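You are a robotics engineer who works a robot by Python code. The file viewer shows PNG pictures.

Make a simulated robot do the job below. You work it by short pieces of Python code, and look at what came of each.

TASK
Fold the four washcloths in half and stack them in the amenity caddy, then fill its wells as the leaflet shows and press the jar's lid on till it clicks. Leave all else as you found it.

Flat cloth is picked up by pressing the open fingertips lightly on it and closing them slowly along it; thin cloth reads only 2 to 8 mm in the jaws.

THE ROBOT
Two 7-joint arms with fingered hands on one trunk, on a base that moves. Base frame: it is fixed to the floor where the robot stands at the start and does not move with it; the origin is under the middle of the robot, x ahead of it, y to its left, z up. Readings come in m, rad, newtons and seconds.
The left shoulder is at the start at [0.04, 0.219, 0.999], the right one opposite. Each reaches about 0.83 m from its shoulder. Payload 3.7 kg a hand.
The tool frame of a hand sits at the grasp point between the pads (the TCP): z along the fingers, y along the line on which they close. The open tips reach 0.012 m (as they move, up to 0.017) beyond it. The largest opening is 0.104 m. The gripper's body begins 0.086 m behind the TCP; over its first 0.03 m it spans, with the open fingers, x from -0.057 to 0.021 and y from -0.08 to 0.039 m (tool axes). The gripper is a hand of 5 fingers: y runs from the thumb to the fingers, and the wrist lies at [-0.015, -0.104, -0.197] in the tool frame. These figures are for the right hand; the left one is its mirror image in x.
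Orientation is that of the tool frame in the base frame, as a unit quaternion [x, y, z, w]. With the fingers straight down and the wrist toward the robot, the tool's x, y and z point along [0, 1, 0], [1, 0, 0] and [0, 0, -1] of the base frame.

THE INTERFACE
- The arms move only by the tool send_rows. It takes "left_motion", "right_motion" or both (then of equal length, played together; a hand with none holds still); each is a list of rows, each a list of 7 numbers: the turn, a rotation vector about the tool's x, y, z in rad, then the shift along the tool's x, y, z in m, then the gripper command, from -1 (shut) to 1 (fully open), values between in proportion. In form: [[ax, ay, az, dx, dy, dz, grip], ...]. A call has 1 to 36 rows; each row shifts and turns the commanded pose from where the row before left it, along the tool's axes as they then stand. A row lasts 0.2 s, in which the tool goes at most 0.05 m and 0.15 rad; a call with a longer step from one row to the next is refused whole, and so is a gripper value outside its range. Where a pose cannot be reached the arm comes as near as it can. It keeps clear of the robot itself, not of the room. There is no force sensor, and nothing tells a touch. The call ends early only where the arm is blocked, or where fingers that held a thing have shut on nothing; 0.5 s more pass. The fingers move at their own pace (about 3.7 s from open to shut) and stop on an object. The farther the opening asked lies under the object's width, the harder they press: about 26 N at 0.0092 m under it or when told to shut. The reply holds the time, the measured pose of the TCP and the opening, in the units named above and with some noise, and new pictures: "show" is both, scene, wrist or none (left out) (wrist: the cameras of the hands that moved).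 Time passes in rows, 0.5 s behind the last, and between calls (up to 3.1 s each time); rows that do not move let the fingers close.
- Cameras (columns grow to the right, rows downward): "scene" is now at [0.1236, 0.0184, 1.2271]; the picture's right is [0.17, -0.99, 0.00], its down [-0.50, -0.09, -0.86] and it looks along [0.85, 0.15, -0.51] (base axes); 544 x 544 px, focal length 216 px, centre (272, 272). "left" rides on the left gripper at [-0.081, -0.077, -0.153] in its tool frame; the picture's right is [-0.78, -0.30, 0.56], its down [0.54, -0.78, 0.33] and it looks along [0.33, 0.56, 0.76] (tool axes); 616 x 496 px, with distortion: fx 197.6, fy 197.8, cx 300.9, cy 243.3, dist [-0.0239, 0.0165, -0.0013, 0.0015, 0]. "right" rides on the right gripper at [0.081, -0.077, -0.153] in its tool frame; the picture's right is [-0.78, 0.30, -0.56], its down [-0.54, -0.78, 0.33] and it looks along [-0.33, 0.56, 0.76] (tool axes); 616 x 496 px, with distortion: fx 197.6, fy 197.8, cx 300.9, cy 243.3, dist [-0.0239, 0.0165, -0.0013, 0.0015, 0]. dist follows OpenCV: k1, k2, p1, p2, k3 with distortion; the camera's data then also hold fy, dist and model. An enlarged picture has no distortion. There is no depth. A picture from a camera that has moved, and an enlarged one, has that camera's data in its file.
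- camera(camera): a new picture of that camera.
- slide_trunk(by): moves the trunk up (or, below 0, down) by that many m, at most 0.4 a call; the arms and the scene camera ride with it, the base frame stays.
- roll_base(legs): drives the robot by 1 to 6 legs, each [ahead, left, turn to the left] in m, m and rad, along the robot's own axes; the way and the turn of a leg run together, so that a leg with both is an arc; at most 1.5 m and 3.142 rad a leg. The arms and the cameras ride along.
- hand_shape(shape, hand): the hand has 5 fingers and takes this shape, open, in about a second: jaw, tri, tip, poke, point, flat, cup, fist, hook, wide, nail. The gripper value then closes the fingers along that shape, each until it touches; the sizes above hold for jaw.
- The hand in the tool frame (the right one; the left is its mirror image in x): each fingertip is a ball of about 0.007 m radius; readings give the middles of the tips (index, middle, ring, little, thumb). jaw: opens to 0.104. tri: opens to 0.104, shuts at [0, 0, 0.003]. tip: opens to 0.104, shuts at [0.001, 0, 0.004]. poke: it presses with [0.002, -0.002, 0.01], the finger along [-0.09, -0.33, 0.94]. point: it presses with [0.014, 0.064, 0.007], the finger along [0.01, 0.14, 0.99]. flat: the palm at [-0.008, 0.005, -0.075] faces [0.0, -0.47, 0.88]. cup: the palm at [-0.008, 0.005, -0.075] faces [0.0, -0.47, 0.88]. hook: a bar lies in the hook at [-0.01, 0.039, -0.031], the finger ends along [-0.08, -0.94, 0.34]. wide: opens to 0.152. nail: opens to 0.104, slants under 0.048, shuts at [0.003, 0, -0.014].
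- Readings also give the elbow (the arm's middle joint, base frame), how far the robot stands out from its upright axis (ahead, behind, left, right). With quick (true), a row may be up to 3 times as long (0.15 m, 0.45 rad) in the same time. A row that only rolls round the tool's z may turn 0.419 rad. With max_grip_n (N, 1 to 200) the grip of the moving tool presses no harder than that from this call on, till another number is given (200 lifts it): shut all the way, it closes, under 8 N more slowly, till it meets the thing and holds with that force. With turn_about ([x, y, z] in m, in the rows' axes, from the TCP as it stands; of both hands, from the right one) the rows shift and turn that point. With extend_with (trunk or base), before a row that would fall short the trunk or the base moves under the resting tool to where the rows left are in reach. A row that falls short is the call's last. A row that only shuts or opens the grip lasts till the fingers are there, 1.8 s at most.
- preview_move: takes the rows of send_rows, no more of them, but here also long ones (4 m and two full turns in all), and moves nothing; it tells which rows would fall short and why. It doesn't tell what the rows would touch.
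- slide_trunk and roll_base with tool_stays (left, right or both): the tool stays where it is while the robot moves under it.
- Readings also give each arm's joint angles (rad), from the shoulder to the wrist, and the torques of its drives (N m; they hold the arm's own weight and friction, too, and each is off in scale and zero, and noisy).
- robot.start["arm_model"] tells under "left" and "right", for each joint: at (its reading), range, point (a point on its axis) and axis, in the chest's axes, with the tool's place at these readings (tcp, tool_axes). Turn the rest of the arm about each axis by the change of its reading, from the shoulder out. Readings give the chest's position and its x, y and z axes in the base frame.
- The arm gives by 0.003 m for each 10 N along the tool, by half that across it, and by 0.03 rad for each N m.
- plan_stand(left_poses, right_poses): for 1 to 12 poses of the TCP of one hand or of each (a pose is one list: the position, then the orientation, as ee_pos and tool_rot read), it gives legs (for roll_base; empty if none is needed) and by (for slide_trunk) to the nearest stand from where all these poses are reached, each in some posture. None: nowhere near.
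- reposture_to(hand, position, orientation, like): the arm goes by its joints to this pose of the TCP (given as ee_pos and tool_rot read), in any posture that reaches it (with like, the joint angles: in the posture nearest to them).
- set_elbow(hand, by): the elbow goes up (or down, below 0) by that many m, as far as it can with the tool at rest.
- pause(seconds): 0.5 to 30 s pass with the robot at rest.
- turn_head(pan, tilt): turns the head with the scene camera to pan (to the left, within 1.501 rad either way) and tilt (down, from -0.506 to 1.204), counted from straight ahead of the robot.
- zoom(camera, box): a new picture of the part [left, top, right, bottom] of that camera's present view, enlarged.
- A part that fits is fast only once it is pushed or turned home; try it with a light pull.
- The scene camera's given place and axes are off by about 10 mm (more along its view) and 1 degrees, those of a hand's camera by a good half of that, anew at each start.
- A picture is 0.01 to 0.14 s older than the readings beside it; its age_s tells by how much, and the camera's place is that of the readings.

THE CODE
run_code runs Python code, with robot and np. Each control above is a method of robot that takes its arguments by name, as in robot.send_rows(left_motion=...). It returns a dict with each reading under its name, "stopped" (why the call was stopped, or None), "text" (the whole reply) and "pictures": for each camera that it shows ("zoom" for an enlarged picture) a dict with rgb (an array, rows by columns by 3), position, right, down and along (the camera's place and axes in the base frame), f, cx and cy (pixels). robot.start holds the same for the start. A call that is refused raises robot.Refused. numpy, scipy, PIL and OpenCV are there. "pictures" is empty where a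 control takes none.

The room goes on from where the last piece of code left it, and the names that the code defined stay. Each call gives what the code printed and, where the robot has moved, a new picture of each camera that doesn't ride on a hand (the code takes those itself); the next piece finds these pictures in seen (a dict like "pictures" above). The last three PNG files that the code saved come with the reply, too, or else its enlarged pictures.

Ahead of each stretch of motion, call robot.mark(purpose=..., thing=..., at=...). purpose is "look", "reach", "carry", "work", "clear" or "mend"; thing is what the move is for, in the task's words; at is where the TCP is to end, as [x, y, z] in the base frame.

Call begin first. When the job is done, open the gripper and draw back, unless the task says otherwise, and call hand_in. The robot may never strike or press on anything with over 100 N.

Request:
begin()

```text
The code runs in /workdir/runs/start0.
clock: 0.0
left_ee_pos: [0.5152, 0.2859, 0.9573]
left_tool_rot: [0.706, 0.708, 0.0, -0.005]
left_width: 0.1036
left_shape: jaw
left_fingertips: [[-0.0058, 0.0585, 0.003], [0.0109, 0.0586, 0.0038], [0.0286, 0.06, 0.0003], [0.0427, 0.0576, -0.0188], [-0.0008, -0.0592, 0.0023]]
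left_joint angles: [1.302, 0.843, -0.63, 1.803, 1.047, -1.845, 0.607]
left_joint torques: [13.18, 2.71, 5.66, -0.19, -0.4, 0.66, -0.04]
left_elbow: [0.256, 0.448, 0.956]
right_ee_pos: [0.4116, -0.1121, 1.0158]
right_tool_rot: [0.707, 0.707, -0.001, 0.001]
right_width: 0.1036
right_shape: jaw
right_fingertips: [[0.006, 0.0579, 0.0034], [-0.0111, 0.0596, 0.0043], [-0.0283, 0.0593, 0.0005], [-0.0429, 0.0572, -0.0191], [-0.0005, -0.0583, 0.0021]]
right_joint angles: [2.07, 0.684, -1.356, 2.042, 1.52, -1.731, 1.34]
right_joint torques: [11.66, -0.92, 4.88, -2.72, -0.57, 0.15, -0.08]
right_elbow: [0.265, -0.4042, 1.1259]
trunk travel left (down, up): [-0.236, 0.235]
robot x, y, heading: [0.0002, -0.0011, 0.002]
stands out: [0.59, 0.42, 0.53, 0.47]
chest position: [0.0013, 0.0005, 0.9985]
chest axes: [[1.0, 0.0, -0.0014], [0.0, 1.0, -0.0006], [0.0014, 0.0006, 1.0]]
head pan, tilt: [0.173, 0.527]
at 0 s; pictures: scene
```

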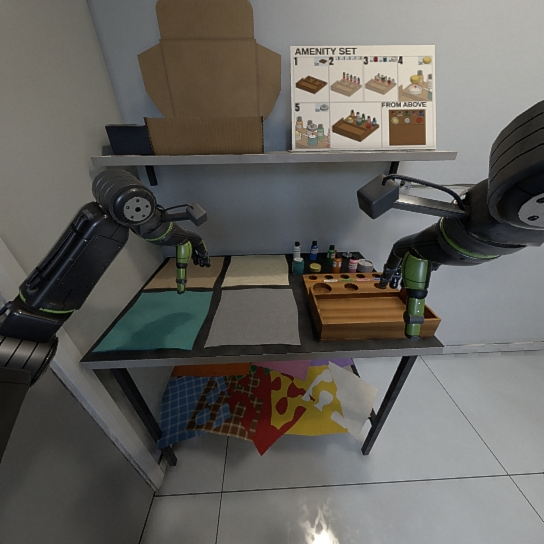

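```python
from PIL import Image
import json
def save(pic,name):
    Image.fromarray(pic['rgb']).save(name)
print(robot.start.keys())
print(robot.start['arm_model'])
print({k:v for k,v in robot.start['pictures']['scene'].items() if k!='rgb'})
z=robot.zoom(camera='scene',box=[285,25,445,160]); save(z['pictures']['zoom'],'z1.png')
print({k:v for k,v in z['pictures']['zoom'].items() if k!='rgb'}, z['pictures']['zoom']['rgb'].shape)
z=robot.zoom(camera='scene',box=[280,215,450,365]); save(z['pictures']['zoom'],'z2.png')
z=robot.zoom(camera='scene',box=[70,200,320,380]); save(z['pictures']['zoom'],'z3.png')
```

```text
dict_keys(['stopped', 'text', 'clock', 'left_ee_pos', 'left_tool_rot', 'left_width', 'left_shape', 'left_fingertips', 'left_joint angles', 'left_joint torques', 'left_elbow', 'right_ee_pos', 'right_tool_rot', 'right_width', 'right_shape', 'right_fingertips', 'right_joint angles', 'right_joint torques', 'right_elbow', 'trunk travel left (down, up)', 'robot x, y, heading', 'stands out', 'chest position', 'chest axes', 'head pan, tilt', 'pictures', 'arm_model'])
{'left': {'at': [1.30184, 0.84247, -0.63006, 1.80293, 1.0479, -1.84499, 0.60807], 'range': [[-1.15192, 2.96706], [-0.40143, 2.56563], [-2.56563, 2.56563], [0.03491, 2.51327], [-2.86234, 2.86234], [-2.00713, 2.00713], [-3.00197, 3.00197]], 'point': [[0.0386, 0.15, 0.0007], [0.0386, 0.2185, 0.0008], [0.0997, 0.2896, -0.0159], [0.255, 0.4475, -0.0416], [0.3147, 0.4083, 0.0222], [0.4088, 0.2981, 0.1587], [0.4417, 0.2985, 0.1146]], 'axis': [[0.0, -1.0, -0.0006], [0.2643, -0.0006, 0.9644], [-0.6419, -0.7464, 0.1755], [0.4259, -0.5374, -0.7279], [-0.4729, 0.5537, -0.6854], [-0.4556, -0.8195, -0.3477], [-0.598, -0.0076, 0.8015]], 'slides': [False, False, False, False, False, False, False], 'tcp': [0.5124, 0.2848,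 -0.0391], 'tool_axes': [[-0.0029, 1.0, 0.0073], [1.0, 0.0029, -0.0048], [-0.0048, 0.0073, -1.0]]}, 'right': {'at': [2.06961, 0.68399, -1.35682, 2.04204, 1.52088, -1.73067, 1.33971], 'range': [[-1.15192, 2.96706], [-0.40143, 2.56563], [-2.56563, 2.56563], [0.03491, 2.51327], [-2.86234, 2.86234], [-2.00713, 2.00713], [-3.00197, 3.00197]], 'point': [[0.0386, -0.1512, 0.0006], [0.0386, -0.2197, 0.0005], [0.1033, -0.2799, 0.0358], [0.2631, -0.4051, 0.128], [0.2871, -0.3194, 0.1635], [0.3036, -0.1279, 0.2156], [0.3369, -0.128, 0.1718]], 'axis': [[0.0, -1.0, -0.0006], [0.4796, 0.0005, -0.8775], [0.6802, -0.6321, 0.3713], [-0.5864, -0.1651, 0.7931], [0.0833, 0.9616, 0.2617], [0.7754, -0.2274, 0.589], [0.6047, -0.0011, -0.7965]], 'slides': [False, False, False, False, False, False, False], 'tcp': [0.4088, -0.1132, 0.0187], 'tool_axes': [[-0.0007, 1.0, -0.0019], [1.0, 0.0007, 0.0036], [0.0036, -0.0019, -1.0]]}}
{'position': array([0.1236, 0.0184, 1.2271]), 'right': array([ 1.713e-01, -9.852e-01,  3.000e-04]), 'down': array([-0.4975, -0.0868, -0.8631]), 'along': array([ 0.8504,  0.1477, -0.505 ]), 'f': 216.0, 'cx': 272.0, 'cy': 272.0, 'age_s': 0.037}
{'position': array([0.1236, 0.0184, 1.2271]), 'right': array([ 1.713e-01, -9.852e-01,  3.000e-04]), 'down': array([-0.4975, -0.0868, -0.8631]), 'along': array([ 0.8504,  0.1477, -0.505 ]), 'f': 734.5, 'cx': -44.2, 'cy': 882.3, 'age_s': 0.037} (544, 544, 3)
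at 0 s; pictures: z1.png, z2.png, z3.png
```

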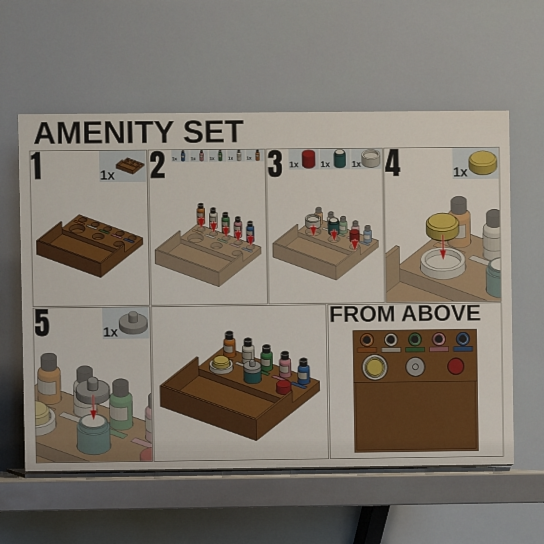

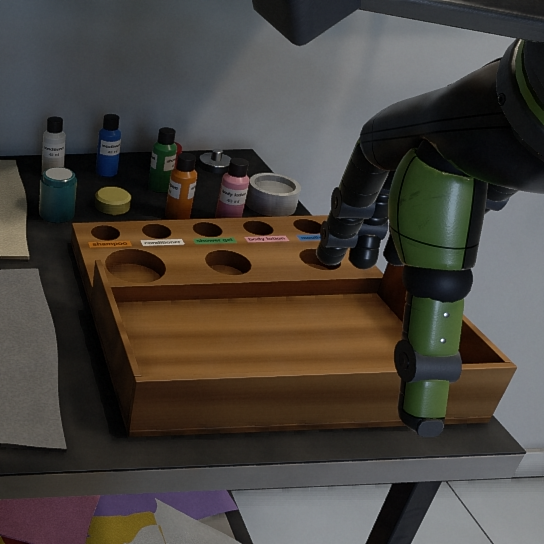

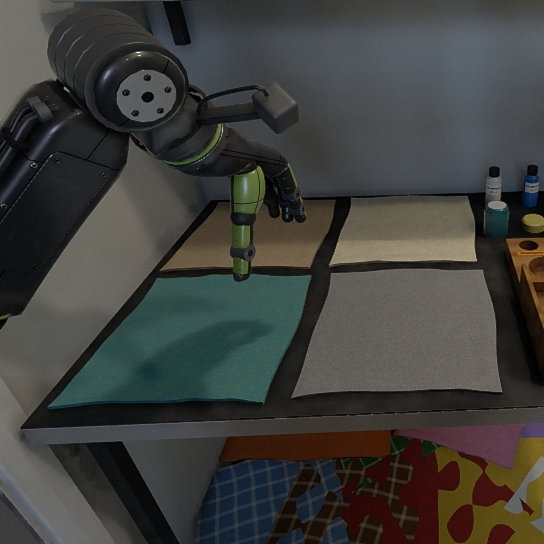

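```python
def zz(box,name,cam='scene'):
    z=robot.zoom(camera=cam,box=box); p=z['pictures']['zoom']; save(p,name); return p
zz([325,55,385,115],'z1.png')
zz([380,55,440,115],'z2.png')
zz([328,95,432,155],'z3.png')
```

```text
at 0 s; pictures: z1.png, z2.png, z3.png
```

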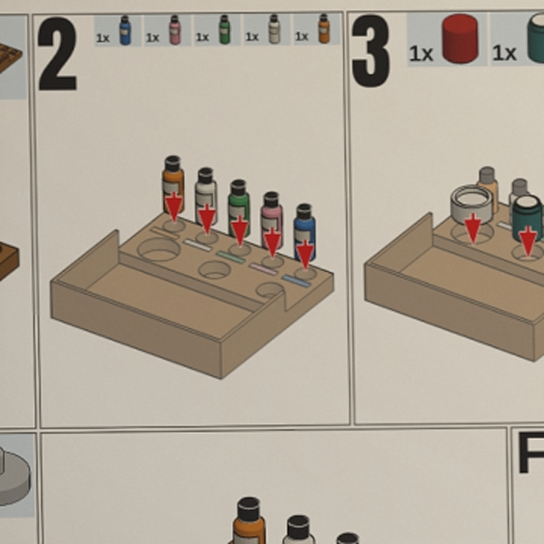

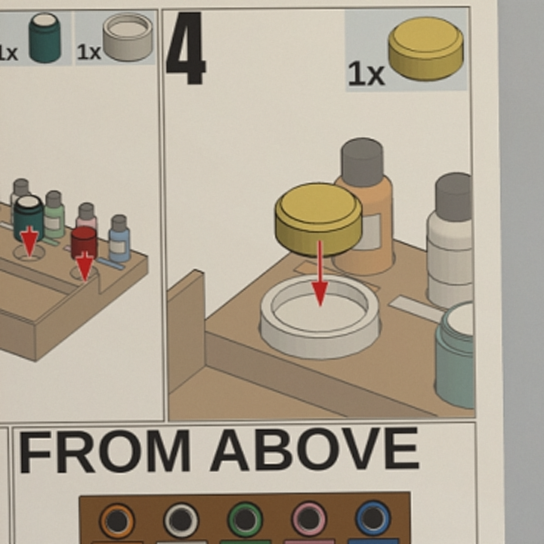

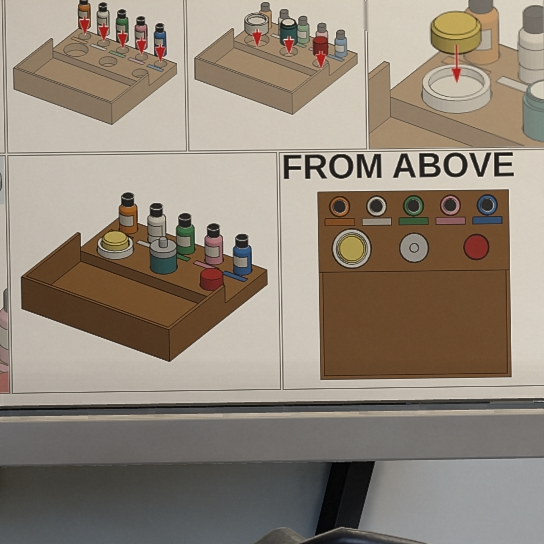

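```python
L0=robot.camera(camera='left')['pictures']['left']; save(L0,'l.png')
R0=robot.camera(camera='right')['pictures']['right']; save(R0,'r.png')
print({k:v for k,v in R0.items() if k!='rgb'})
Zs=zz([285,225,385,305],'z3.png')
```

```text
{'position': array([ 0.3347, -0.0297,  1.1687]), 'right': array([ 0.2948, -0.7749,  0.5591]), 'down': array([-0.776 , -0.5355, -0.3331]), 'along': array([ 0.5576, -0.3357, -0.7593]), 'f': 197.6, 'cx': 300.9, 'cy': 243.3, 'fy': 197.8, 'dist': array([-0.0239,  0.0165, -0.0013,  0.0015,  0.    ]), 'model': 'radial', 'age_s': 0.047}
at 0 s; pictures: l.png, r.png, z3.png
```

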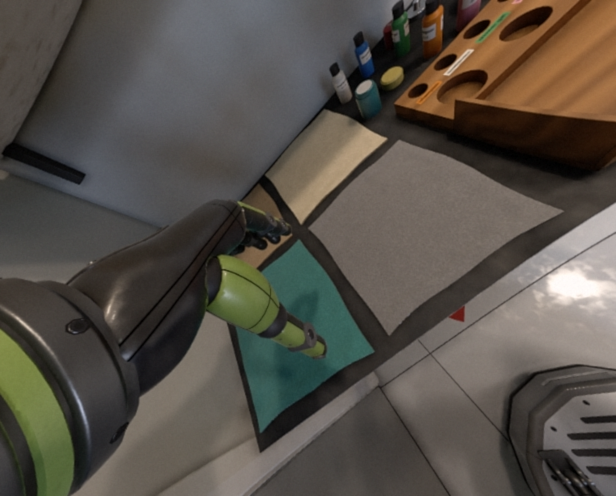

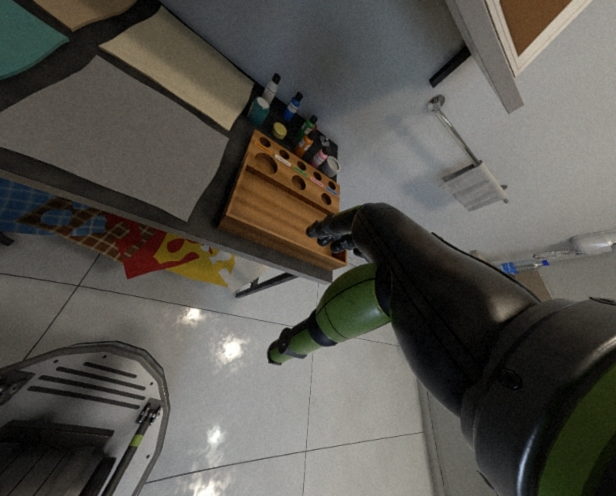

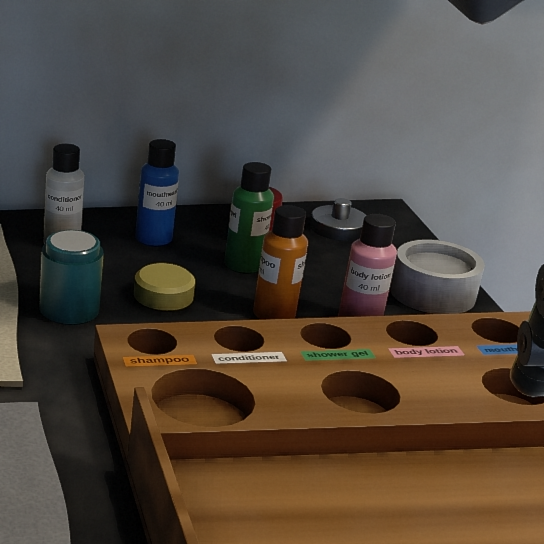

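```python
import cv2
from scipy.spatial.transform import Rotation as Rot
def ray(p,uv):
    u,v=uv
    fy=p.get('fy',p['f'])
    if p.get('dist') is not None and np.any(p['dist']):
        K=np.array([[p['f'],0,p['cx']],[0,fy,p['cy']],[0,0,1]])
        x,y=cv2.undistortPointsIter(np.array([[[u,v]]],float),K,np.array(p['dist']),None,None,(3,50,1e-9))[0,0]
    else:
        x,y=(u-p['cx'])/p['f'],(v-p['cy'])/fy
    d=np.array(p['along'])+x*np.array(p['right'])+y*np.array(p['down'])
    return np.array(p['position']),d/np.linalg.norm(d)
def onz(p,uv,z):
    o,d=ray(p,uv); return o+d*(z-o[2])/d[2]
def proj(p,X):
    X=np.atleast_2d(X)-np.array(p['position'])
    c=np.stack([X@p['right'],X@p['down'],X@p['along']],1)
    fy=p.get('fy',p['f'])
    K=np.array([[p['f'],0,p['cx']],[0,fy,p['cy']],[0,0,1]])
    d=np.array(p['dist']) if p.get('dist') is not None else np.zeros(5)
    return cv2.projectPoints(c.reshape(-1,1,3),np.zeros(3),np.zeros(3),K,d)[0].reshape(-1,2)
def tri(*obs):
    A=np.zeros((3,3));b=np.zeros(3);rs=[]
    for p,uv in obs:
        o,d=ray(p,uv);M=np.eye(3)-np.outer(d,d);A+=M;b+=M@o;rs.append((o,M))
    X=np.linalg.solve(A,b)
    return X,[round(float(np.linalg.norm(M@(X-o))),4) for o,M in rs]
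np.set_printoptions(precision=4,suppress=True,linewidth=150)
S0=robot.camera(camera='scene')['pictures']['scene']
ZL=zz([320,0,520,200],'z1.png','left')
ZR=zz([200,60,400,260],'z2.png','right')
ZS=zz([270,200,450,380],'z3.png')
print(ZL['rgb'].shape,ZR['rgb'].shape)
```

```text
(500, 616, 3) (500, 616, 3)
at 0 s; pictures: z1.png, z2.png, z3.png
```

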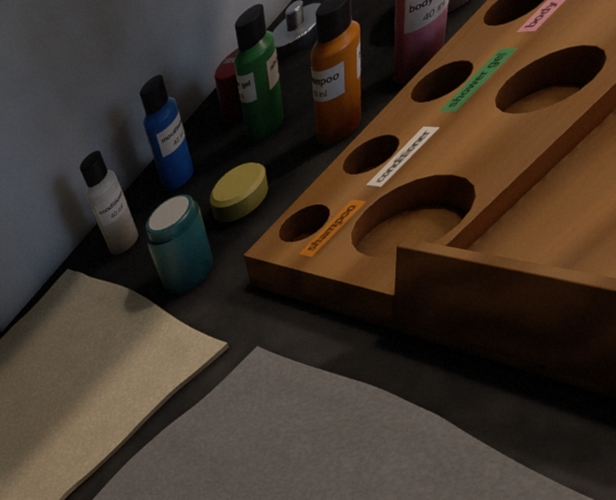

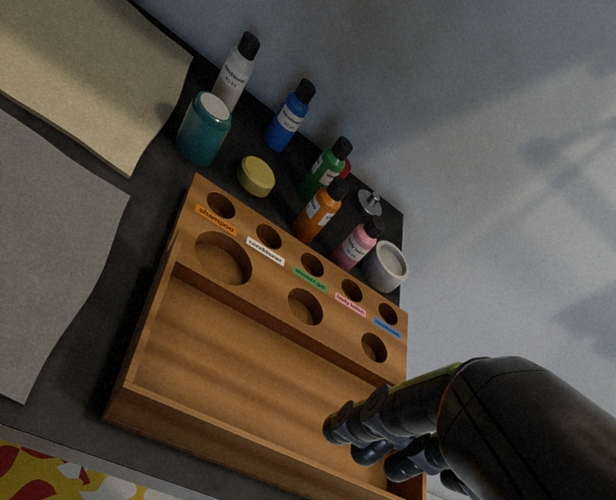

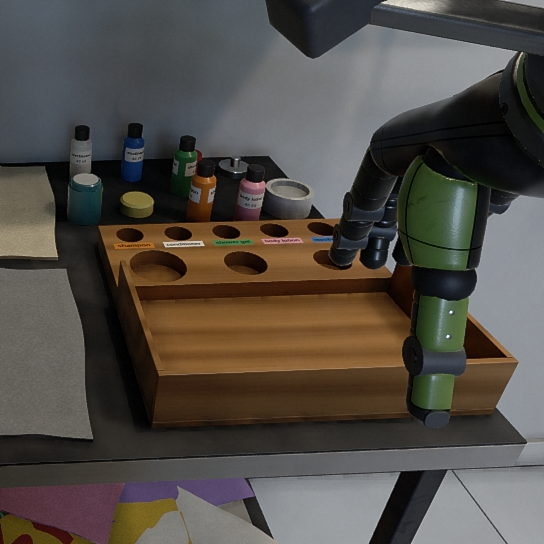

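```python
pts={'cream_nr':[(ZL,(228,346)),(ZR,(130,178)),(ZS,(58,258))],
'grey_fr':[(ZL,(257,347)),(ZR,(130,195)),(ZS,(66,268))],
'cream_fr':[(ZL,(69,269)),(ZR,(193,57)),(ZS,(45,166))],
'caddy_fl_top':[(ZL,(244,256)),(ZR,(197,173)),(ZS,(98,226))],
'w1':[(ZL,(304,223)),(ZR,(221,205)),(ZS,(129.5,235))],
'w2':[(ZL,(371,154)),(ZR,(269,237)),(ZS,(177.5,233.5))],
'w3':[(ZL,(442,81)),(ZR,(312,265)),(ZS,(226,232))],
'Wd':[(ZL,(413,215)),(ZR,(223,258)),(ZS,(158,266))],
'Wj':[(ZL,(551,79)),(ZR,(305,307)),(ZS,(246,263))],
'jar_top':[(ZL,(169,213)),(ZR,(214,107)),(ZS,(86,180))],
'soap':[(ZL,(238,184)),(ZR,(258,172)),(ZS,(137,200))],
'white':[(ZL,(91,157)),(ZR,(251,37)),(ZS,(82,128))],
'blue':[(ZL,(151,81)),(ZR,(308,84)),(ZS,(135,126))],
'green':[(ZL,(249,11)),(ZR,(345,141)),(ZS,(188,139))],
'wall_far':[(ZL,(397,247)),(ZS,(121,261))],
'grey_nr':[(ZR,(23,404)),(ZS,(92,438))],
'teal_nr':[(L0,(374,351)),(S0,(191,349))],
'grey_nl':[(L0,(389,334)),(S0,(204,347))],
'grey_fl':[(L0,(308,228)),(S0,(222,290)),(R0,(97,55))],
'teal_nl':[(L0,(259,431)),(S0,(93,351))],
}
for k,v in pts.items(): print(k,*tri(*v))
```

```text
cream_nr [0.7685 0.0853 0.7884] [0.0116, 0.0091, 0.018]
grey_fr [0.7473 0.0738 0.7901] [0.0114, 0.0094, 0.018]
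cream_fr [1.0037 0.1316 0.7929] [0.0139, 0.0107, 0.0203]
caddy_fl_top [0.8175 0.0405 0.8076] [0.0113, 0.0096, 0.0169]
w1 [0.8024 0.0025 0.8079] [0.0109, 0.0105, 0.0173]
w2 [ 0.8186 -0.0557  0.8049] [0.011, 0.0104, 0.0169]
w3 [ 0.8342 -0.1143  0.8026] [0.0115, 0.011, 0.0174]
Wd [ 0.7403 -0.0296  0.8084] [0.0102, 0.0103, 0.0171]
Wj [ 0.7681 -0.129   0.803 ] [0.0111, 0.0107, 0.0172]
jar_top [0.8774 0.0624 0.8399] [0.0107, 0.0109, 0.0179]
soap [ 0.9093 -0.006   0.7975] [0.012, 0.0114, 0.0189]
white [0.9779 0.0769 0.8699] [0.0114, 0.012, 0.0182]
blue [1.0086 0.003  0.8649] [0.0109, 0.0127, 0.0179]
green [ 0.9781 -0.0689  0.8625] [0.011, 0.0134, 0.0179]
wall_far [0.714  0.0011 0.824 ] [0.0106, 0.0106]
grey_nr [0.4842 0.0201 0.8259] [0.0085, 0.0085]
teal_nr [0.4465 0.2889 0.7938] [0.0107, 0.0107]
grey_nl [0.4591 0.2605 0.7907] [0.0103, 0.0103]
grey_fl [0.6769 0.2992 0.8128] [0.0112, 0.0149, 0.0041]
teal_nl [0.3984 0.5136 0.8058] [0.011, 0.011]
at 0 s; pictures: none, as the robot has not moved
```

```python
from PIL import ImageDraw
st=robot.start
def tips(r,h):
    R=Rot.from_quat(r[h+'_tool_rot']); return np.array(r[h+'_ee_pos'])+R.apply(np.array(r[h+'_fingertips']))
def overlay(p,X,name=None,rad=None,gain=1.0,col=(255,0,0),im=None):
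    if im is None:
        a=(255*(p['rgb']/255.)**(1/gain)).astype(np.uint8)
        im=Image.fromarray(a)
    d=ImageDraw.Draw(im)
    X=np.atleast_2d(X)
    for x,uv in zip(X,proj(p,X)):
        r=2 if rad is None else rad*p['f']/np.dot(x-p['position'],p['along'])
        d.ellipse([uv[0]-r,uv[1]-r,uv[0]+r,uv[1]+r],outline=col)
    if name: im.save(name)
    return im
A1=robot.zoom(camera='scene',box=[360,255,450,345])['pictures']['zoom']
A2=robot.zoom(camera='scene',box=[150,220,240,310])['pictures']['zoom']
a=overlay(A1,tips(st,'right'),rad=0.007,gain=1.6); b=overlay(A2,tips(st,'left'),rad=0.007,gain=1.6)
def hcat(ims,name):
    W=sum(i.width for i in ims);H=max(i.height for i in ims);o=Image.new('RGB',(W,H));x=0
    for i in ims:o.paste(i,(x,0));x+=i.width
    o.save(name)
hcat([a,b],'a.png')
A3=robot.zoom(camera='left',box=[200,190,400,380])['pictures']['zoom']
A4=robot.zoom(camera='right',box=[220,190,420,380])['pictures']['zoom']
a=overlay(A3,tips(st,'left'),rad=0.007,gain=1.6); b=overlay(A4,tips(st,'right'),rad=0.007,gain=1.6)
hcat([a,b],'b.png')
print(proj(A1,tips(st,'right')),proj(A2,tips(st,'left')),proj(A3,tips(st,'left')),proj(A4,tips(st,'right')))
```

```text
[[ 86.1405 184.5156]
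 [145.539  189.3309]
 [212.2102 184.6207]
 [290.4548 135.3305]
 [242.7702 476.8116]] [[314.9673 289.075 ]
 [278.9106 287.1486]
 [240.742  274.8878]
 [198.8558 235.0081]
 [152.4202 445.0717]] [[283.5625 108.2462]
 [255.583  130.0414]
 [220.3098 146.4737]
 [166.2264 154.0492]
 [374.1554 408.8235]] [[285.8294 112.1151]
 [315.1257 131.4567]
 [349.0168 149.8667]
 [404.7303 157.1938]
 [202.7081 409.2061]]
at 0 s; pictures: a.png, b.png
```

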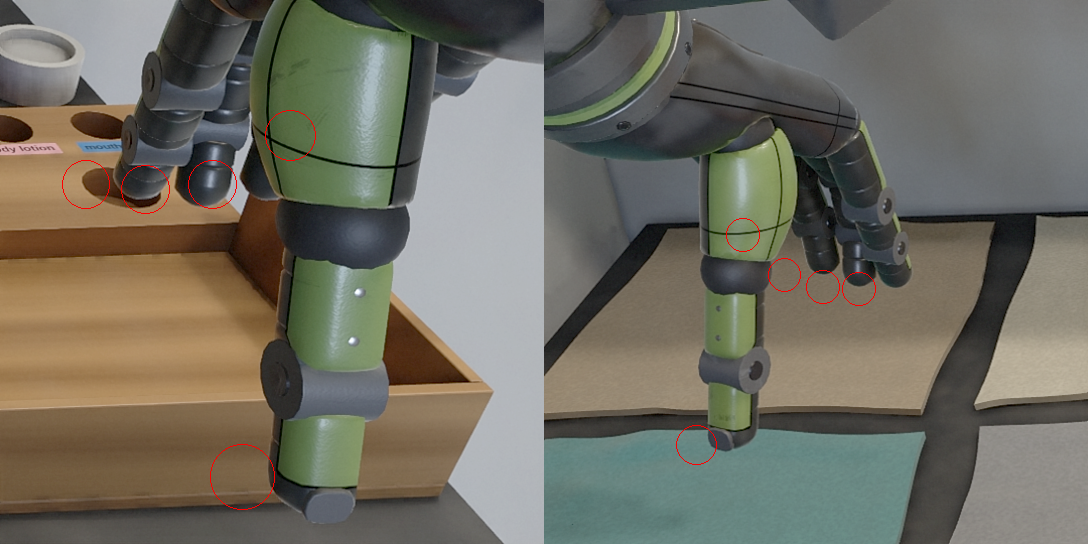

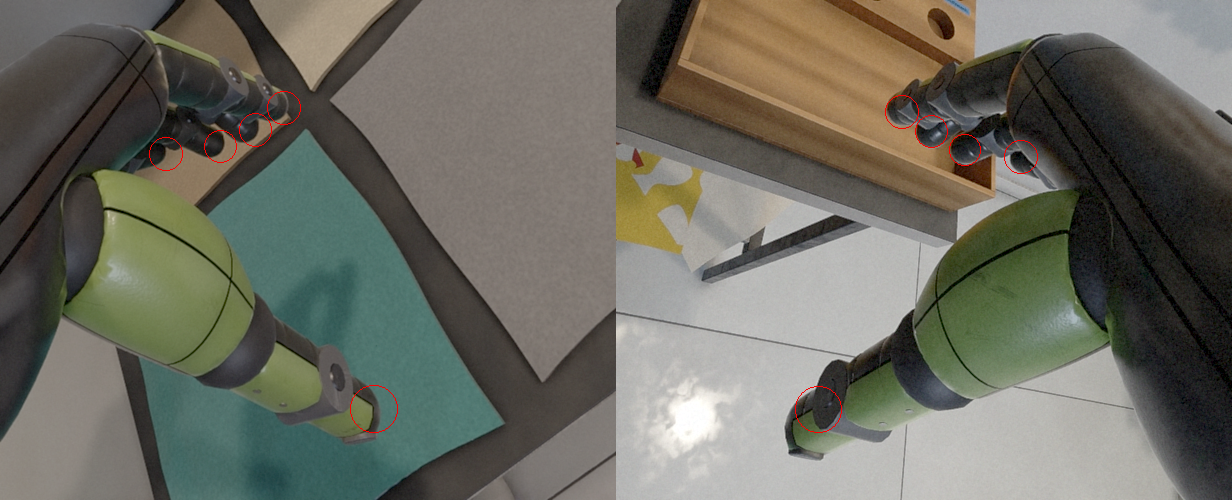

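```python
from scipy.optimize import least_squares
from scipy.sparse import lil_matrix
# each picture gets: cam name, and shot id (pictures of the same stand share a pose error)
def tag(p,cam,shot): p['cam']=cam; p['shot']=shot; return p
for p in (S0,ZS,Zs,A1,A2): tag(p,'scene','s0')
for p in (L0,ZL,A3): tag(p,'left','l0')
for p in (R0,ZR,A4): tag(p,'right','r0')
CAL={c:np.zeros(6) for c in ('scene','left','right')}
SHOT={}
def corr(p,cal=None,sh=None):
    cal=CAL[p['cam']] if cal is None else cal
    sh=SHOT.get(p.get('shot'),np.zeros(6)) if sh is None else sh
    M=np.stack([p['right'],p['down'],p['along']],1)
    u,s,vt=np.linalg.svd(M);M=u@vt
    pos=np.array(p['position'])+M@cal[3:]+sh[3:]
    M=Rot.from_rotvec(sh[:3]).as_matrix()@M@Rot.from_rotvec(cal[:3]).as_matrix()
    q=dict(p);q.update(position=pos,right=M[:,0],down=M[:,1],along=M[:,2]);return q
OBS={k:[(p,uv,1.5) for p,uv in v] for k,v in pts.items()}
FIX=[] # (pic, uv, X known, sigma_px, own) own: moves with the camera's hand
tr,tl=tips(st,'right'),tips(st,'left')
for i,uv in {0:(141,177),1:(208,184),4:(303,478)}.items(): FIX.append((A1,uv,tr[i],12,False))
for i,uv in {0:(351,272),1:(314,270),2:(276,257),4:(193,427)}.items(): FIX.append((A2,uv,tl[i],9,False))
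for i,uv in {0:(273,106),1:(244,128),2:(211,145),3:(160,155)}.items(): FIX.append((A3,uv,tl[i],3,True))
for i,uv in {0:(286,112),1:(315,131),2:(349,149),3:(405,157)}.items(): FIX.append((A4,uv,tr[i],3,True))
GROUPS=[(['cream_nr','grey_fr','cream_fr','grey_nr','teal_nr','grey_nl','grey_fl','teal_nl'],0.002),(['caddy_fl_top','w1','w2','w3','Wd','Wj'],0.0005),(['white','blue','green'],0.001)]
PRI={'scene':np.array([.017]*3+[.01,.01,.015]),'left':np.array([.008]*3+[.005]*3),'right':np.array([.008]*3+[.005]*3)}
PT={}
def nrm(p,uv):
    q=dict(p);q.update(position=np.zeros(3),right=np.array([1.,0,0]),down=np.array([0,1.,0]),along=np.array([0,0,1.]))
    o,d=ray(q,uv);return d[:2]/d[2]
def BA(verbose=True,extra=None):
    names=[k for k,v in OBS.items()]
    pics={}
    for v in OBS.values():
        for o in v: pics[id(o[0])]=o[0]
    for f in FIX: pics[id(f[0])]=f[0]
    shots=sorted({p['shot'] for p in pics.values()})
    scam={p['shot']:p['cam'] for p in pics.values()}
    cams=list(CAL)
    x0=np.concatenate([CAL[c] for c in cams]+[SHOT.get(s,np.zeros(6)) for s in shots]+[PT[k] if k in PT else (tri(*[(corr(o[0]),o[1]) for o in OBS[k]])[0] if len(OBS[k])>1 else onz(corr(OBS[k][0][0]),OBS[k][0][1],0.8)) for k in names])
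    ob=[(i,id(o[0]),nrm(o[0],o[1]),o[0]['f']/o[2]) for i,k in enumerate(names) for o in OBS[k]]
    fx=[(f[2],f[0],nrm(f[0],f[1]),f[0]['f']/f[3],f[4]) for f in FIX]
    n0=18+6*len(shots)
    def res(x):
        cal={c:x[6*i:6*i+6] for i,c in enumerate(cams)};sh={s:x[18+6*i:24+6*i] for i,s in enumerate(shots)}
        P=x[n0:].reshape(-1,3)
        C={k:corr(p,cal[p['cam']],sh[p['shot']]) for k,p in pics.items()}
        r=[]
        def pr(q,X):
            d=X-q['position'];return np.array([d@q['right'],d@q['down']])/(d@q['along'])
        for i,k,n,w in ob: r.append((pr(C[k],P[i])-n)*w)
        for X,p,n,w,own in fx: r.append((pr(corr(p,cal[p['cam']],np.zeros(6)) if own else C[id(p)],X)-n)*w)
        for c in cams: r.append(cal[c]/PRI[c])
        for s in shots: r.append(sh[s]/(np.array([.002]*3+[.001]*3) if scam[s]=='scene' else np.array([.004]*3+[.002]*3)))
        D=dict(zip(names,P))
        for g,s in GROUPS:
            z=np.array([D[k][2] for k in g if k in D]);r.append((z-z.mean())/s)
        if extra: r.append(extra(D))
        return np.concatenate(r)
    o=least_squares(res,x0,loss='soft_l1',f_scale=2,x_scale=0.01,max_nfev=30)
    x=o.x
    for i,c in enumerate(cams): CAL[c]=x[6*i:6*i+6]
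    for i,s in enumerate(shots): SHOT[s]=x[18+6*i:24+6*i]
    for k,p in zip(names,x[n0:].reshape(-1,3)): PT[k]=p
    if verbose:
        print('cost',o.cost,len(o.fun)); 
        for c in cams: print(c,CAL[c])
        for s in shots: print(s,SHOT[s])
        for k in names: print(k,PT[k],[np.round(proj(corr(o[0]),PT[k])[0]-o[1],1).tolist() for o in OBS[k]])
BA()
```

```text
cost 11.768328586519731 193
scene [-0.0083 -0.0205 -0.001  -0.0046  0.0006  0.0036]
left [ 0.0041  0.0073 -0.0097  0.003   0.001  -0.0036]
right [-0.0059  0.0005 -0.0075  0.0004 -0.0008  0.0037]
l0 [-0.0034 -0.0016  0.0004  0.0004 -0.0007  0.0004]
r0 [-0.0016  0.0025  0.     -0.0002 -0.0008 -0.0011]
s0 [ 0.0001  0.0001  0.0002  0.      0.     -0.    ]
cream_nr [0.7574 0.0876 0.7917] [[0.2, -0.5], [-0.4, -0.2], [-0.2, 0.1]]
grey_fr [0.7373 0.0762 0.7928] [[-0.2, -0.2], [0.0, 0.5], [-0.4, 0.1]]
cream_fr [0.9906 0.1351 0.7928] [[-0.6, -0.3], [-0.1, 0.2], [0.2, 0.8]]
caddy_fl_top [0.8002 0.0446 0.8146] [[0.3, -0.7], [-1.3, -0.7], [0.5, -0.0]]
w1 [0.7863 0.0074 0.8148] [[-0.2, 0.0], [-0.1, 0.3], [0.2, -0.1]]
w2 [ 0.7988 -0.0481  0.8147] [[0.0, -0.1], [-0.3, -0.4], [0.4, 0.2]]
w3 [ 0.8114 -0.1031  0.8147] [[0.0, -0.4], [-0.3, -0.3], [-0.3, 0.5]]
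Wd [ 0.7272 -0.0249  0.8149] [[-0.5, 0.7], [1.1, 0.9], [0.2, 0.2]]
Wj [ 0.7492 -0.1182  0.8147] [[-0.1, -0.4], [0.0, 0.1], [-0.6, 0.6]]
jar_top [0.8601 0.0663 0.8446] [[0.3, 0.4], [0.3, -0.2], [0.0, -0.5]]
soap [0.8879 0.0003 0.8055] [[-0.0, -0.1], [0.1, -0.1], [-0.1, 0.4]]
white [0.9579 0.0813 0.8731] [[-0.3, 0.5], [0.1, 0.6], [0.3, -0.5]]
blue [0.9791 0.0106 0.8727] [[0.5, 0.4], [-0.0, -0.3], [0.2, -0.9]]
green [ 0.9468 -0.0577  0.8726] [[0.4, 0.0], [0.1, 0.1], [-0.7, -1.0]]
wall_far [0.6843 0.0158 0.8461] [[0.0, 0.0], [0.0, -0.1]]
grey_nr [0.5    0.028  0.7928] [[0.3, 0.0], [-0.4, 0.3]]
teal_nr [0.4403 0.291  0.7923] [[0.0, 0.1], [0.1, -0.3]]
grey_nl [0.4525 0.2615 0.7923] [[-0.1, 0.3], [0.5, -0.4]]
grey_fl [0.6878 0.3107 0.7926] [[-0.2, 0.6], [0.1, 0.0], [0.3, 0.0]]
teal_nl [0.3922 0.529  0.7924] [[0.8, -0.1], [-0.9, -0.9]]
at 0 s; pictures: none, as the robot has not moved
```

```python
def ortho(pics,z,xr,yr,res=0.001,yaw=0.0,gain=1.4,grid=0.05):
    # picture: up = +x (rotated by yaw), left = +y
    xs=np.arange(xr[1],xr[0],-res);ys=np.arange(yr[1],yr[0],-res)
    Y,X=np.meshgrid(ys,xs);c,s=np.cos(yaw),np.sin(yaw)
    P=np.stack([c*X-s*Y,s*X+c*Y,np.full_like(X,z)],-1).reshape(-1,3)
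    out=np.zeros(X.shape+(3,),np.uint8)
    for p in (pics if isinstance(pics,list) else [pics]):
        q=corr(p)
        D=P-q['position'];w=D@q['along'];x=D@q['right']/w;y=D@q['down']/w
        if q.get('dist') is not None:
            k1,k2,p1,p2,_=q['dist'];r2=x*x+y*y;f=1+k1*r2+k2*r2*r2
            x,y=x*f+2*p1*x*y+p2*(r2+2*x*x),y*f+p1*(r2+2*y*y)+2*p2*x*y
        u=(q['f']*x+q['cx']).reshape(X.shape).astype(np.float32);v=(q.get('fy',q['f'])*y+q['cy']).reshape(X.shape).astype(np.float32)
        H,W=p['rgb'].shape[:2]
        m=(u>=0)&(u<=W-1)&(v>=0)&(v<=H-1)&(w.reshape(X.shape)>0)
        im=cv2.remap(p['rgb'],u,v,cv2.INTER_CUBIC);out[m]=im[m]
    out=(255*(out/255.)**(1/gain)).astype(np.uint8)
    im=Image.fromarray(out);d=ImageDraw.Draw(im,'RGBA')
    if grid:
        for g in np.arange(np.ceil(xr[0]/grid)*grid,xr[1],grid):
            r=(xr[1]-g)/res;d.line([0,r,im.width,r],fill=(255,255,0,70));d.text((1,r),'%.2f'%g,fill=(255,255,0,255))
        for g in np.arange(np.ceil(yr[0]/grid)*grid,yr[1],grid):
            r=(yr[1]-g)/res;d.line([r,0,r,im.height],fill=(255,255,0,70));d.text((r+1,0),'%.2f'%g,fill=(255,255,0,255))
    return im
def Z(box,cam='scene',shot=None):
    return tag(robot.zoom(camera=cam,box=box)['pictures']['zoom'],cam,shot)
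ZA=Z([70,215,250,395],shot='s0');ZB=Z([170,215,330,375],shot='s0')
YAW=np.arctan2(0.8114-0.7863,0.1105);print(YAW)
ortho([S0,ZA,ZB,ZS],0.792,(0.4,1.1),(-0.55,0.55),yaw=YAW).save('o.png')
q=corr(S0)
print('shelf', [tri((corr(R0),(524,111)),(q,(456,160)))])
Zsh=Z([60,90,480,300],shot='s0');save(Zsh,'z.png')
```

```text
0.22335925320453964
shelf [(array([ 0.765 , -0.2901,  1.1879]), [0.0014, 0.0014])]
at 0 s; pictures: o.png, z.png
```

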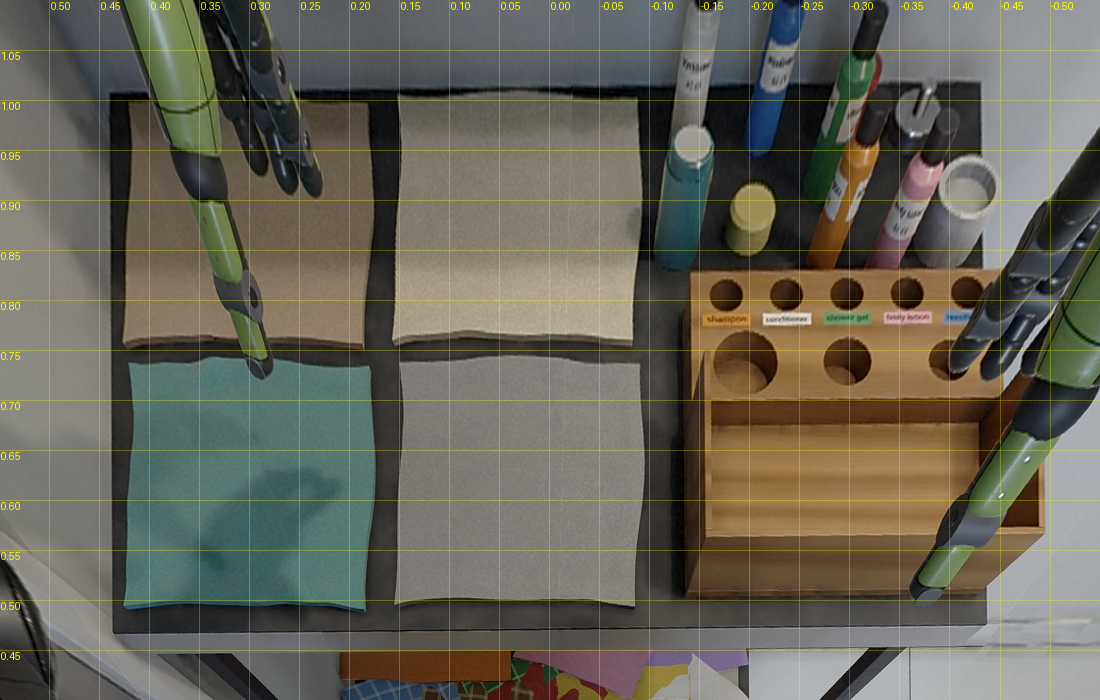

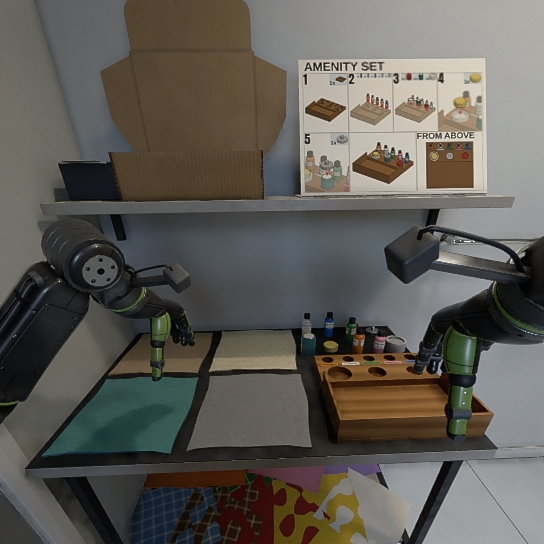

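```python
YAW=0.232
RT=Rot.from_euler('z',YAW)
def T(X): return RT.inv().apply(X)   # base -> table frame
def B(X): return RT.apply(X)
q=corr(S0)
for uv in [(155,494),(137,544),(176,465),(364,455),(544,349),(445,352)]: print(uv,T(onz(q,uv,0)))
Za=Z([0,100,220,320],shot='s0');Zb=Z([0,300,244,544],shot='s0')
Zc=Z([0,0,308,248],'left','l0');Zd=Z([150,300,458,496],'left','l0');Ze=Z([380,0,616,200],'right','r0')
g=lambda p,k=1.5:Image.fromarray((255*(p['rgb']/255.)**(1/k)).astype(np.uint8))
hcat([g(Za),g(Zb)],'a.png');hcat([g(Zc),g(Zd)],'b.png');g(Ze).save('c.png')
print(T(st['left_elbow']),T(st['left_ee_pos']),T(st['right_ee_pos']))
```

```text
(155, 494) [0.4406 0.4702 0.    ]
(137, 544) [0.3129 0.4803 0.    ]
(176, 465) [0.5307 0.4159 0.    ]
(364, 455) [ 0.5287 -0.431   0.    ]
(544, 349) [ 1.0478 -1.8923  0.    ]
(445, 352) [ 1.0569 -1.2051  0.    ]
[0.3521 0.3771 0.956 ] [0.5671 0.1598 0.9573] [ 0.3748 -0.2037  1.0158]
at 0 s; pictures: a.png, b.png, c.png
```

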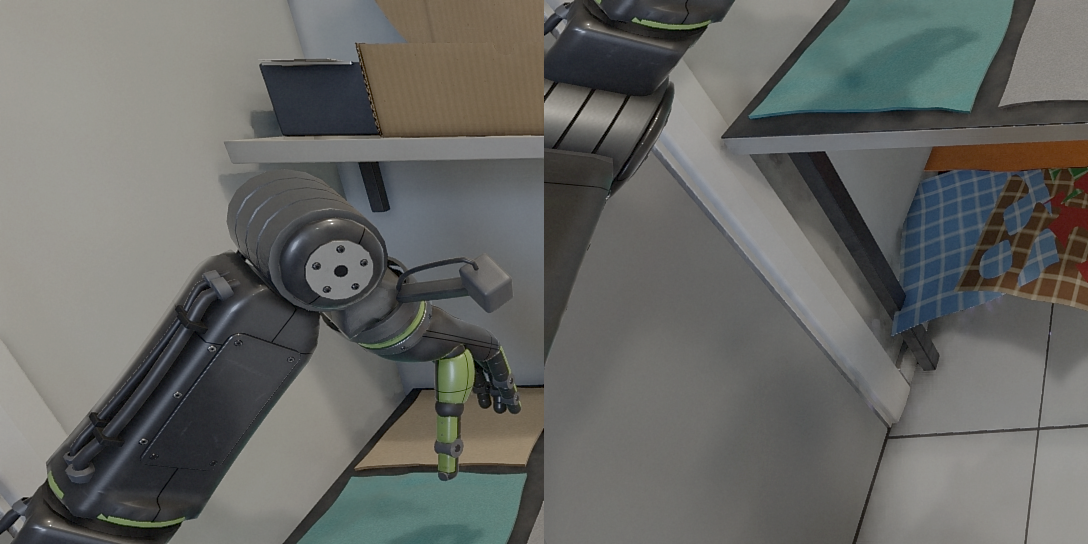

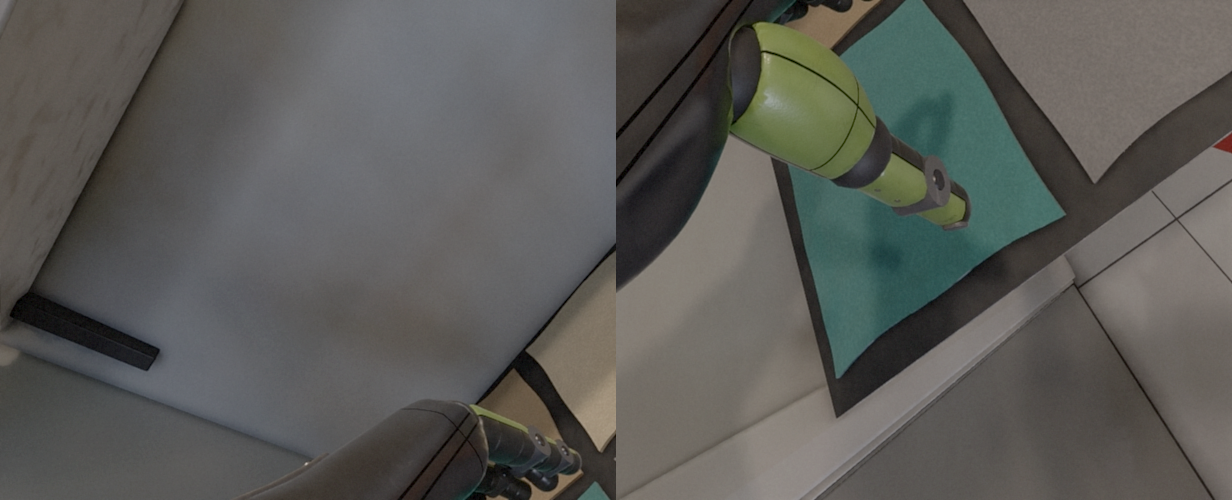

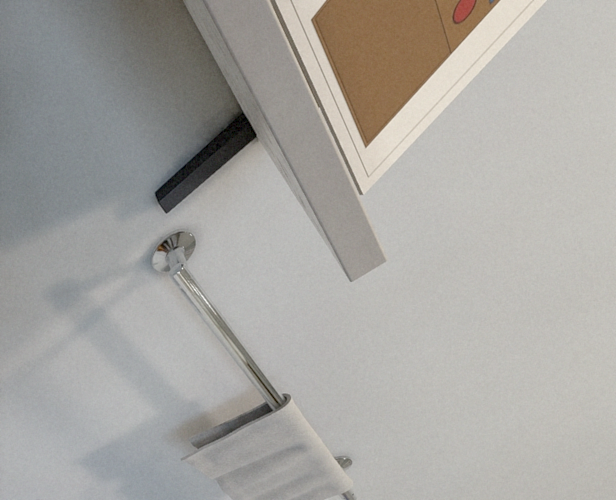

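```python
Zf=Z([0,170,320,496],'right','r0');Zg=Z([400,300,616,496],'left','l0');Zh=Z([130,330,410,480],shot='s0')
g(Zf,1.8).save('a.png');g(Zg,1.8).save('b.png');g(Zh,1.8).save('c.png')
def onplane(p,uv,axis,val):
    o,d=ray(corr(p),uv);o=T(o);d=T(d);return o+d*(val-o[axis])/d[axis]
print(onplane(Za,(232,163),1,0.44),onplane(Za,(232,163),0,0.68), T(tri((corr(Ze),(352,281)),(corr(S0),(454,160)))[0]))
print(T(tri((corr(Zc),(150,370)),(corr(Za),(373,212)))[0]))
print(robot.plan_stand(right_poses=[list(B([0.97,-0.3,0.83]))+list((Rot.from_euler('z',YAW)*Rot.from_quat([.7071,.7071,0,0])).as_quat())])['text'])
```

```text
[0.7826 0.44   1.1774] [0.68   0.3701 1.1848] [ 0.7716 -0.5325  1.1796]
[1.0475 0.43   1.0878]
legs: [[0.3, 0.0, 0.0], [0.0, 0.0, 0.524]]
by: 0.0
at 0 s; pictures: scene, a.png, b.png, c.png
```

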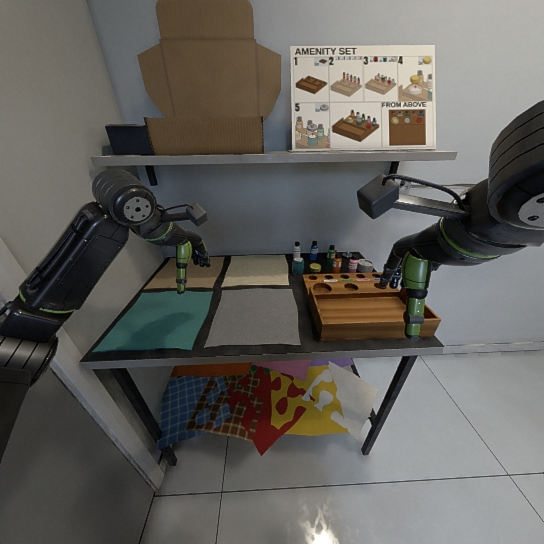

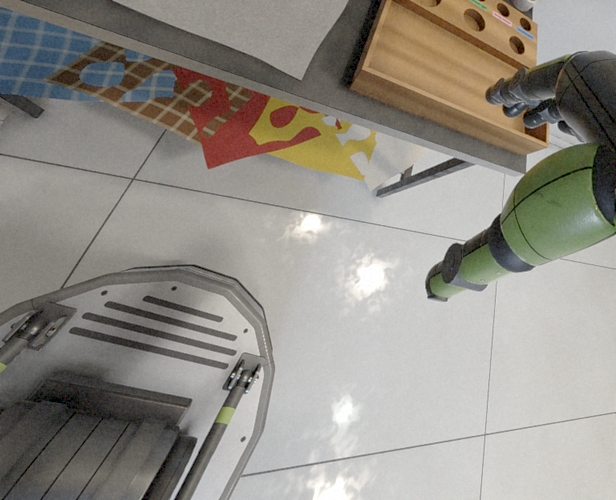

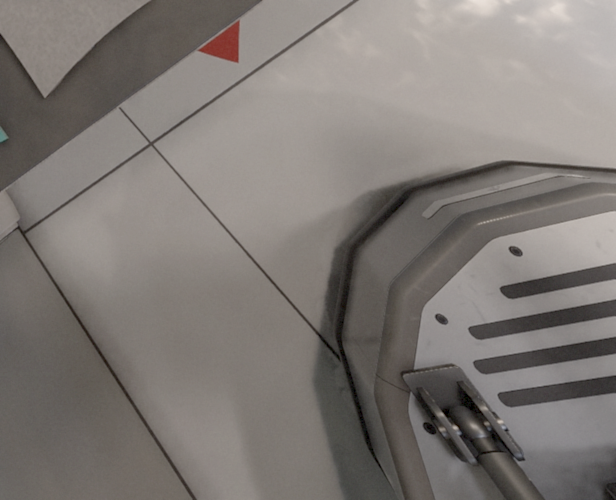

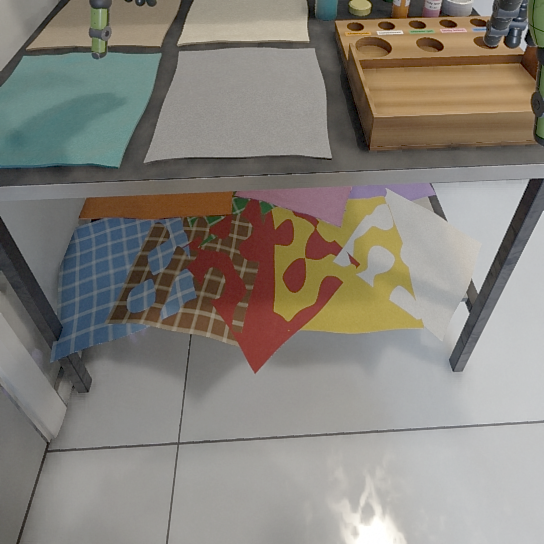

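```python
print('red tip',T(tri((corr(Zf),(209,169)),(corr(Zg),(238,63)),(corr(Zh),(255,374)))[0]))
print('yellow',T(tri((corr(Zf),(364,180)),(corr(Zh),(423,328)))[0]))
print('screw',tri((corr(Zf),(174,289)),(corr(Zg),(516,251))),tri((corr(Zf),(104,292)),(corr(Zg),(516,251))),tri((corr(Zf),(70,331)),(corr(Zg),(499,400))))
for uv in [(192,266),(128,270),(238,282),(265,310),(274,362),(262,435),(228,499),(60,290),(0,313)]: print(uv,onz(corr(Zf),uv,0.1),onz(corr(Zf),uv,0.25))
for uv in [(505,160),(410,183),(350,245),(338,345),(385,490)]: print(uv,onz(corr(Zg),uv,0.05),onz(corr(Zg),uv,0.15))
AM=st['arm_model']
def fk(h,qq):
    m=AM[h];R=np.eye(3);t=np.zeros(3);P=[];A=[]
    for i in range(7):
        p=np.array(m['point'][i]);a=np.array(m['axis'][i]);a=a/np.linalg.norm(a)
        P.append(R@p+t);A.append(R@a)
        Ri=Rot.from_rotvec(a*(qq[i]-m['at'][i])).as_matrix()
        t=t+R@(p-Ri@p);R=R@Ri
    return R@np.array(m['tcp'])+t,R@np.array(m['tool_axes']).T,np.array(P),np.array(A)
for h in ('left','right'):
    p,R,P,A=fk(h,AM[h]['at']);print(R,np.linalg.norm(P[3]-P[1]),np.linalg.norm(P[5]-P[3]))
    print(fk(h,np.zeros(7))[2])
```

```text
red tip [0.4524 0.0297 0.2684]
yellow [ 0.5093 -0.3023  0.2723]
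screw (array([0.2174, 0.0385, 0.2597]), [0.0015, 0.0015]) (array([0.2462, 0.0836, 0.4733]), [0.027, 0.027]) (array([0.123 , 0.128 , 0.2518]), [0.0019, 0.0019])
(192, 266) [0.2454 0.0514 0.1   ] [0.2583 0.0397 0.25  ]
(128, 270) [0.2026 0.1499 0.1   ] [0.2215 0.1244 0.25  ]
(238, 282) [ 0.2445 -0.0562  0.1   ] [ 0.2576 -0.0527  0.25  ]
(265, 310) [ 0.208  -0.1489  0.1   ] [ 0.2262 -0.1324  0.25  ]
(274, 362) [ 0.1171 -0.2333  0.1   ] [ 0.1481 -0.2049  0.25  ]
(262, 435) [-0.0094 -0.2904  0.1   ] [ 0.0394 -0.254   0.25  ]
(228, 499) [-0.1107 -0.2877  0.1   ] [-0.0477 -0.2517  0.25  ]
(60, 290) [0.1406 0.2191 0.1   ] [0.1683 0.1838 0.25  ]
(0, 313) [0.0869 0.2646 0.1   ] [0.1222 0.2229 0.25  ]
(505, 160) [ 0.2447 -0.0589  0.05  ] [ 0.2627 -0.0344  0.15  ]
(410, 183) [0.247  0.0388 0.05  ] [0.2649 0.054  0.15  ]
(350, 245) [0.2038 0.1408 0.05  ] [0.2257 0.1464 0.15  ]
(338, 345) [0.1167 0.2216 0.05  ] [0.1469 0.2196 0.15  ]
(385, 490) [-0.005   0.2662  0.05  ] [0.0366 0.26   0.15  ]
[[-0.0029  1.     -0.0048]
 [ 1.      0.0029  0.0073]
 [ 0.0073 -0.0048 -1.    ]] 0.3179114971183018 0.293419307476519
[[ 0.0386  0.15    0.0007]
 [ 0.0387  0.2185  0.0008]
 [ 0.0388  0.2186 -0.0945]
 [ 0.0591  0.2187 -0.3165]
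 [ 0.0393  0.2188 -0.4102]
 [ 0.0397  0.2189 -0.6093]
 [ 0.0397  0.2189 -0.6643]]
[[-0.0007  1.      0.0036]
 [ 1.      0.0007 -0.0019]
 [-0.0019  0.0036 -1.    ]] 0.31785163205495737 0.2935197608339173
[[ 0.0386 -0.1512  0.0006]
 [ 0.0385 -0.2197  0.0006]
 [ 0.0387 -0.2197 -0.0946]
 [ 0.059  -0.2197 -0.3166]
 [ 0.039  -0.2195 -0.4103]
 [ 0.0393 -0.2193 -0.6095]
 [ 0.0394 -0.2193 -0.6645]]
at 0 s; pictures: none, as the robot has not moved
```

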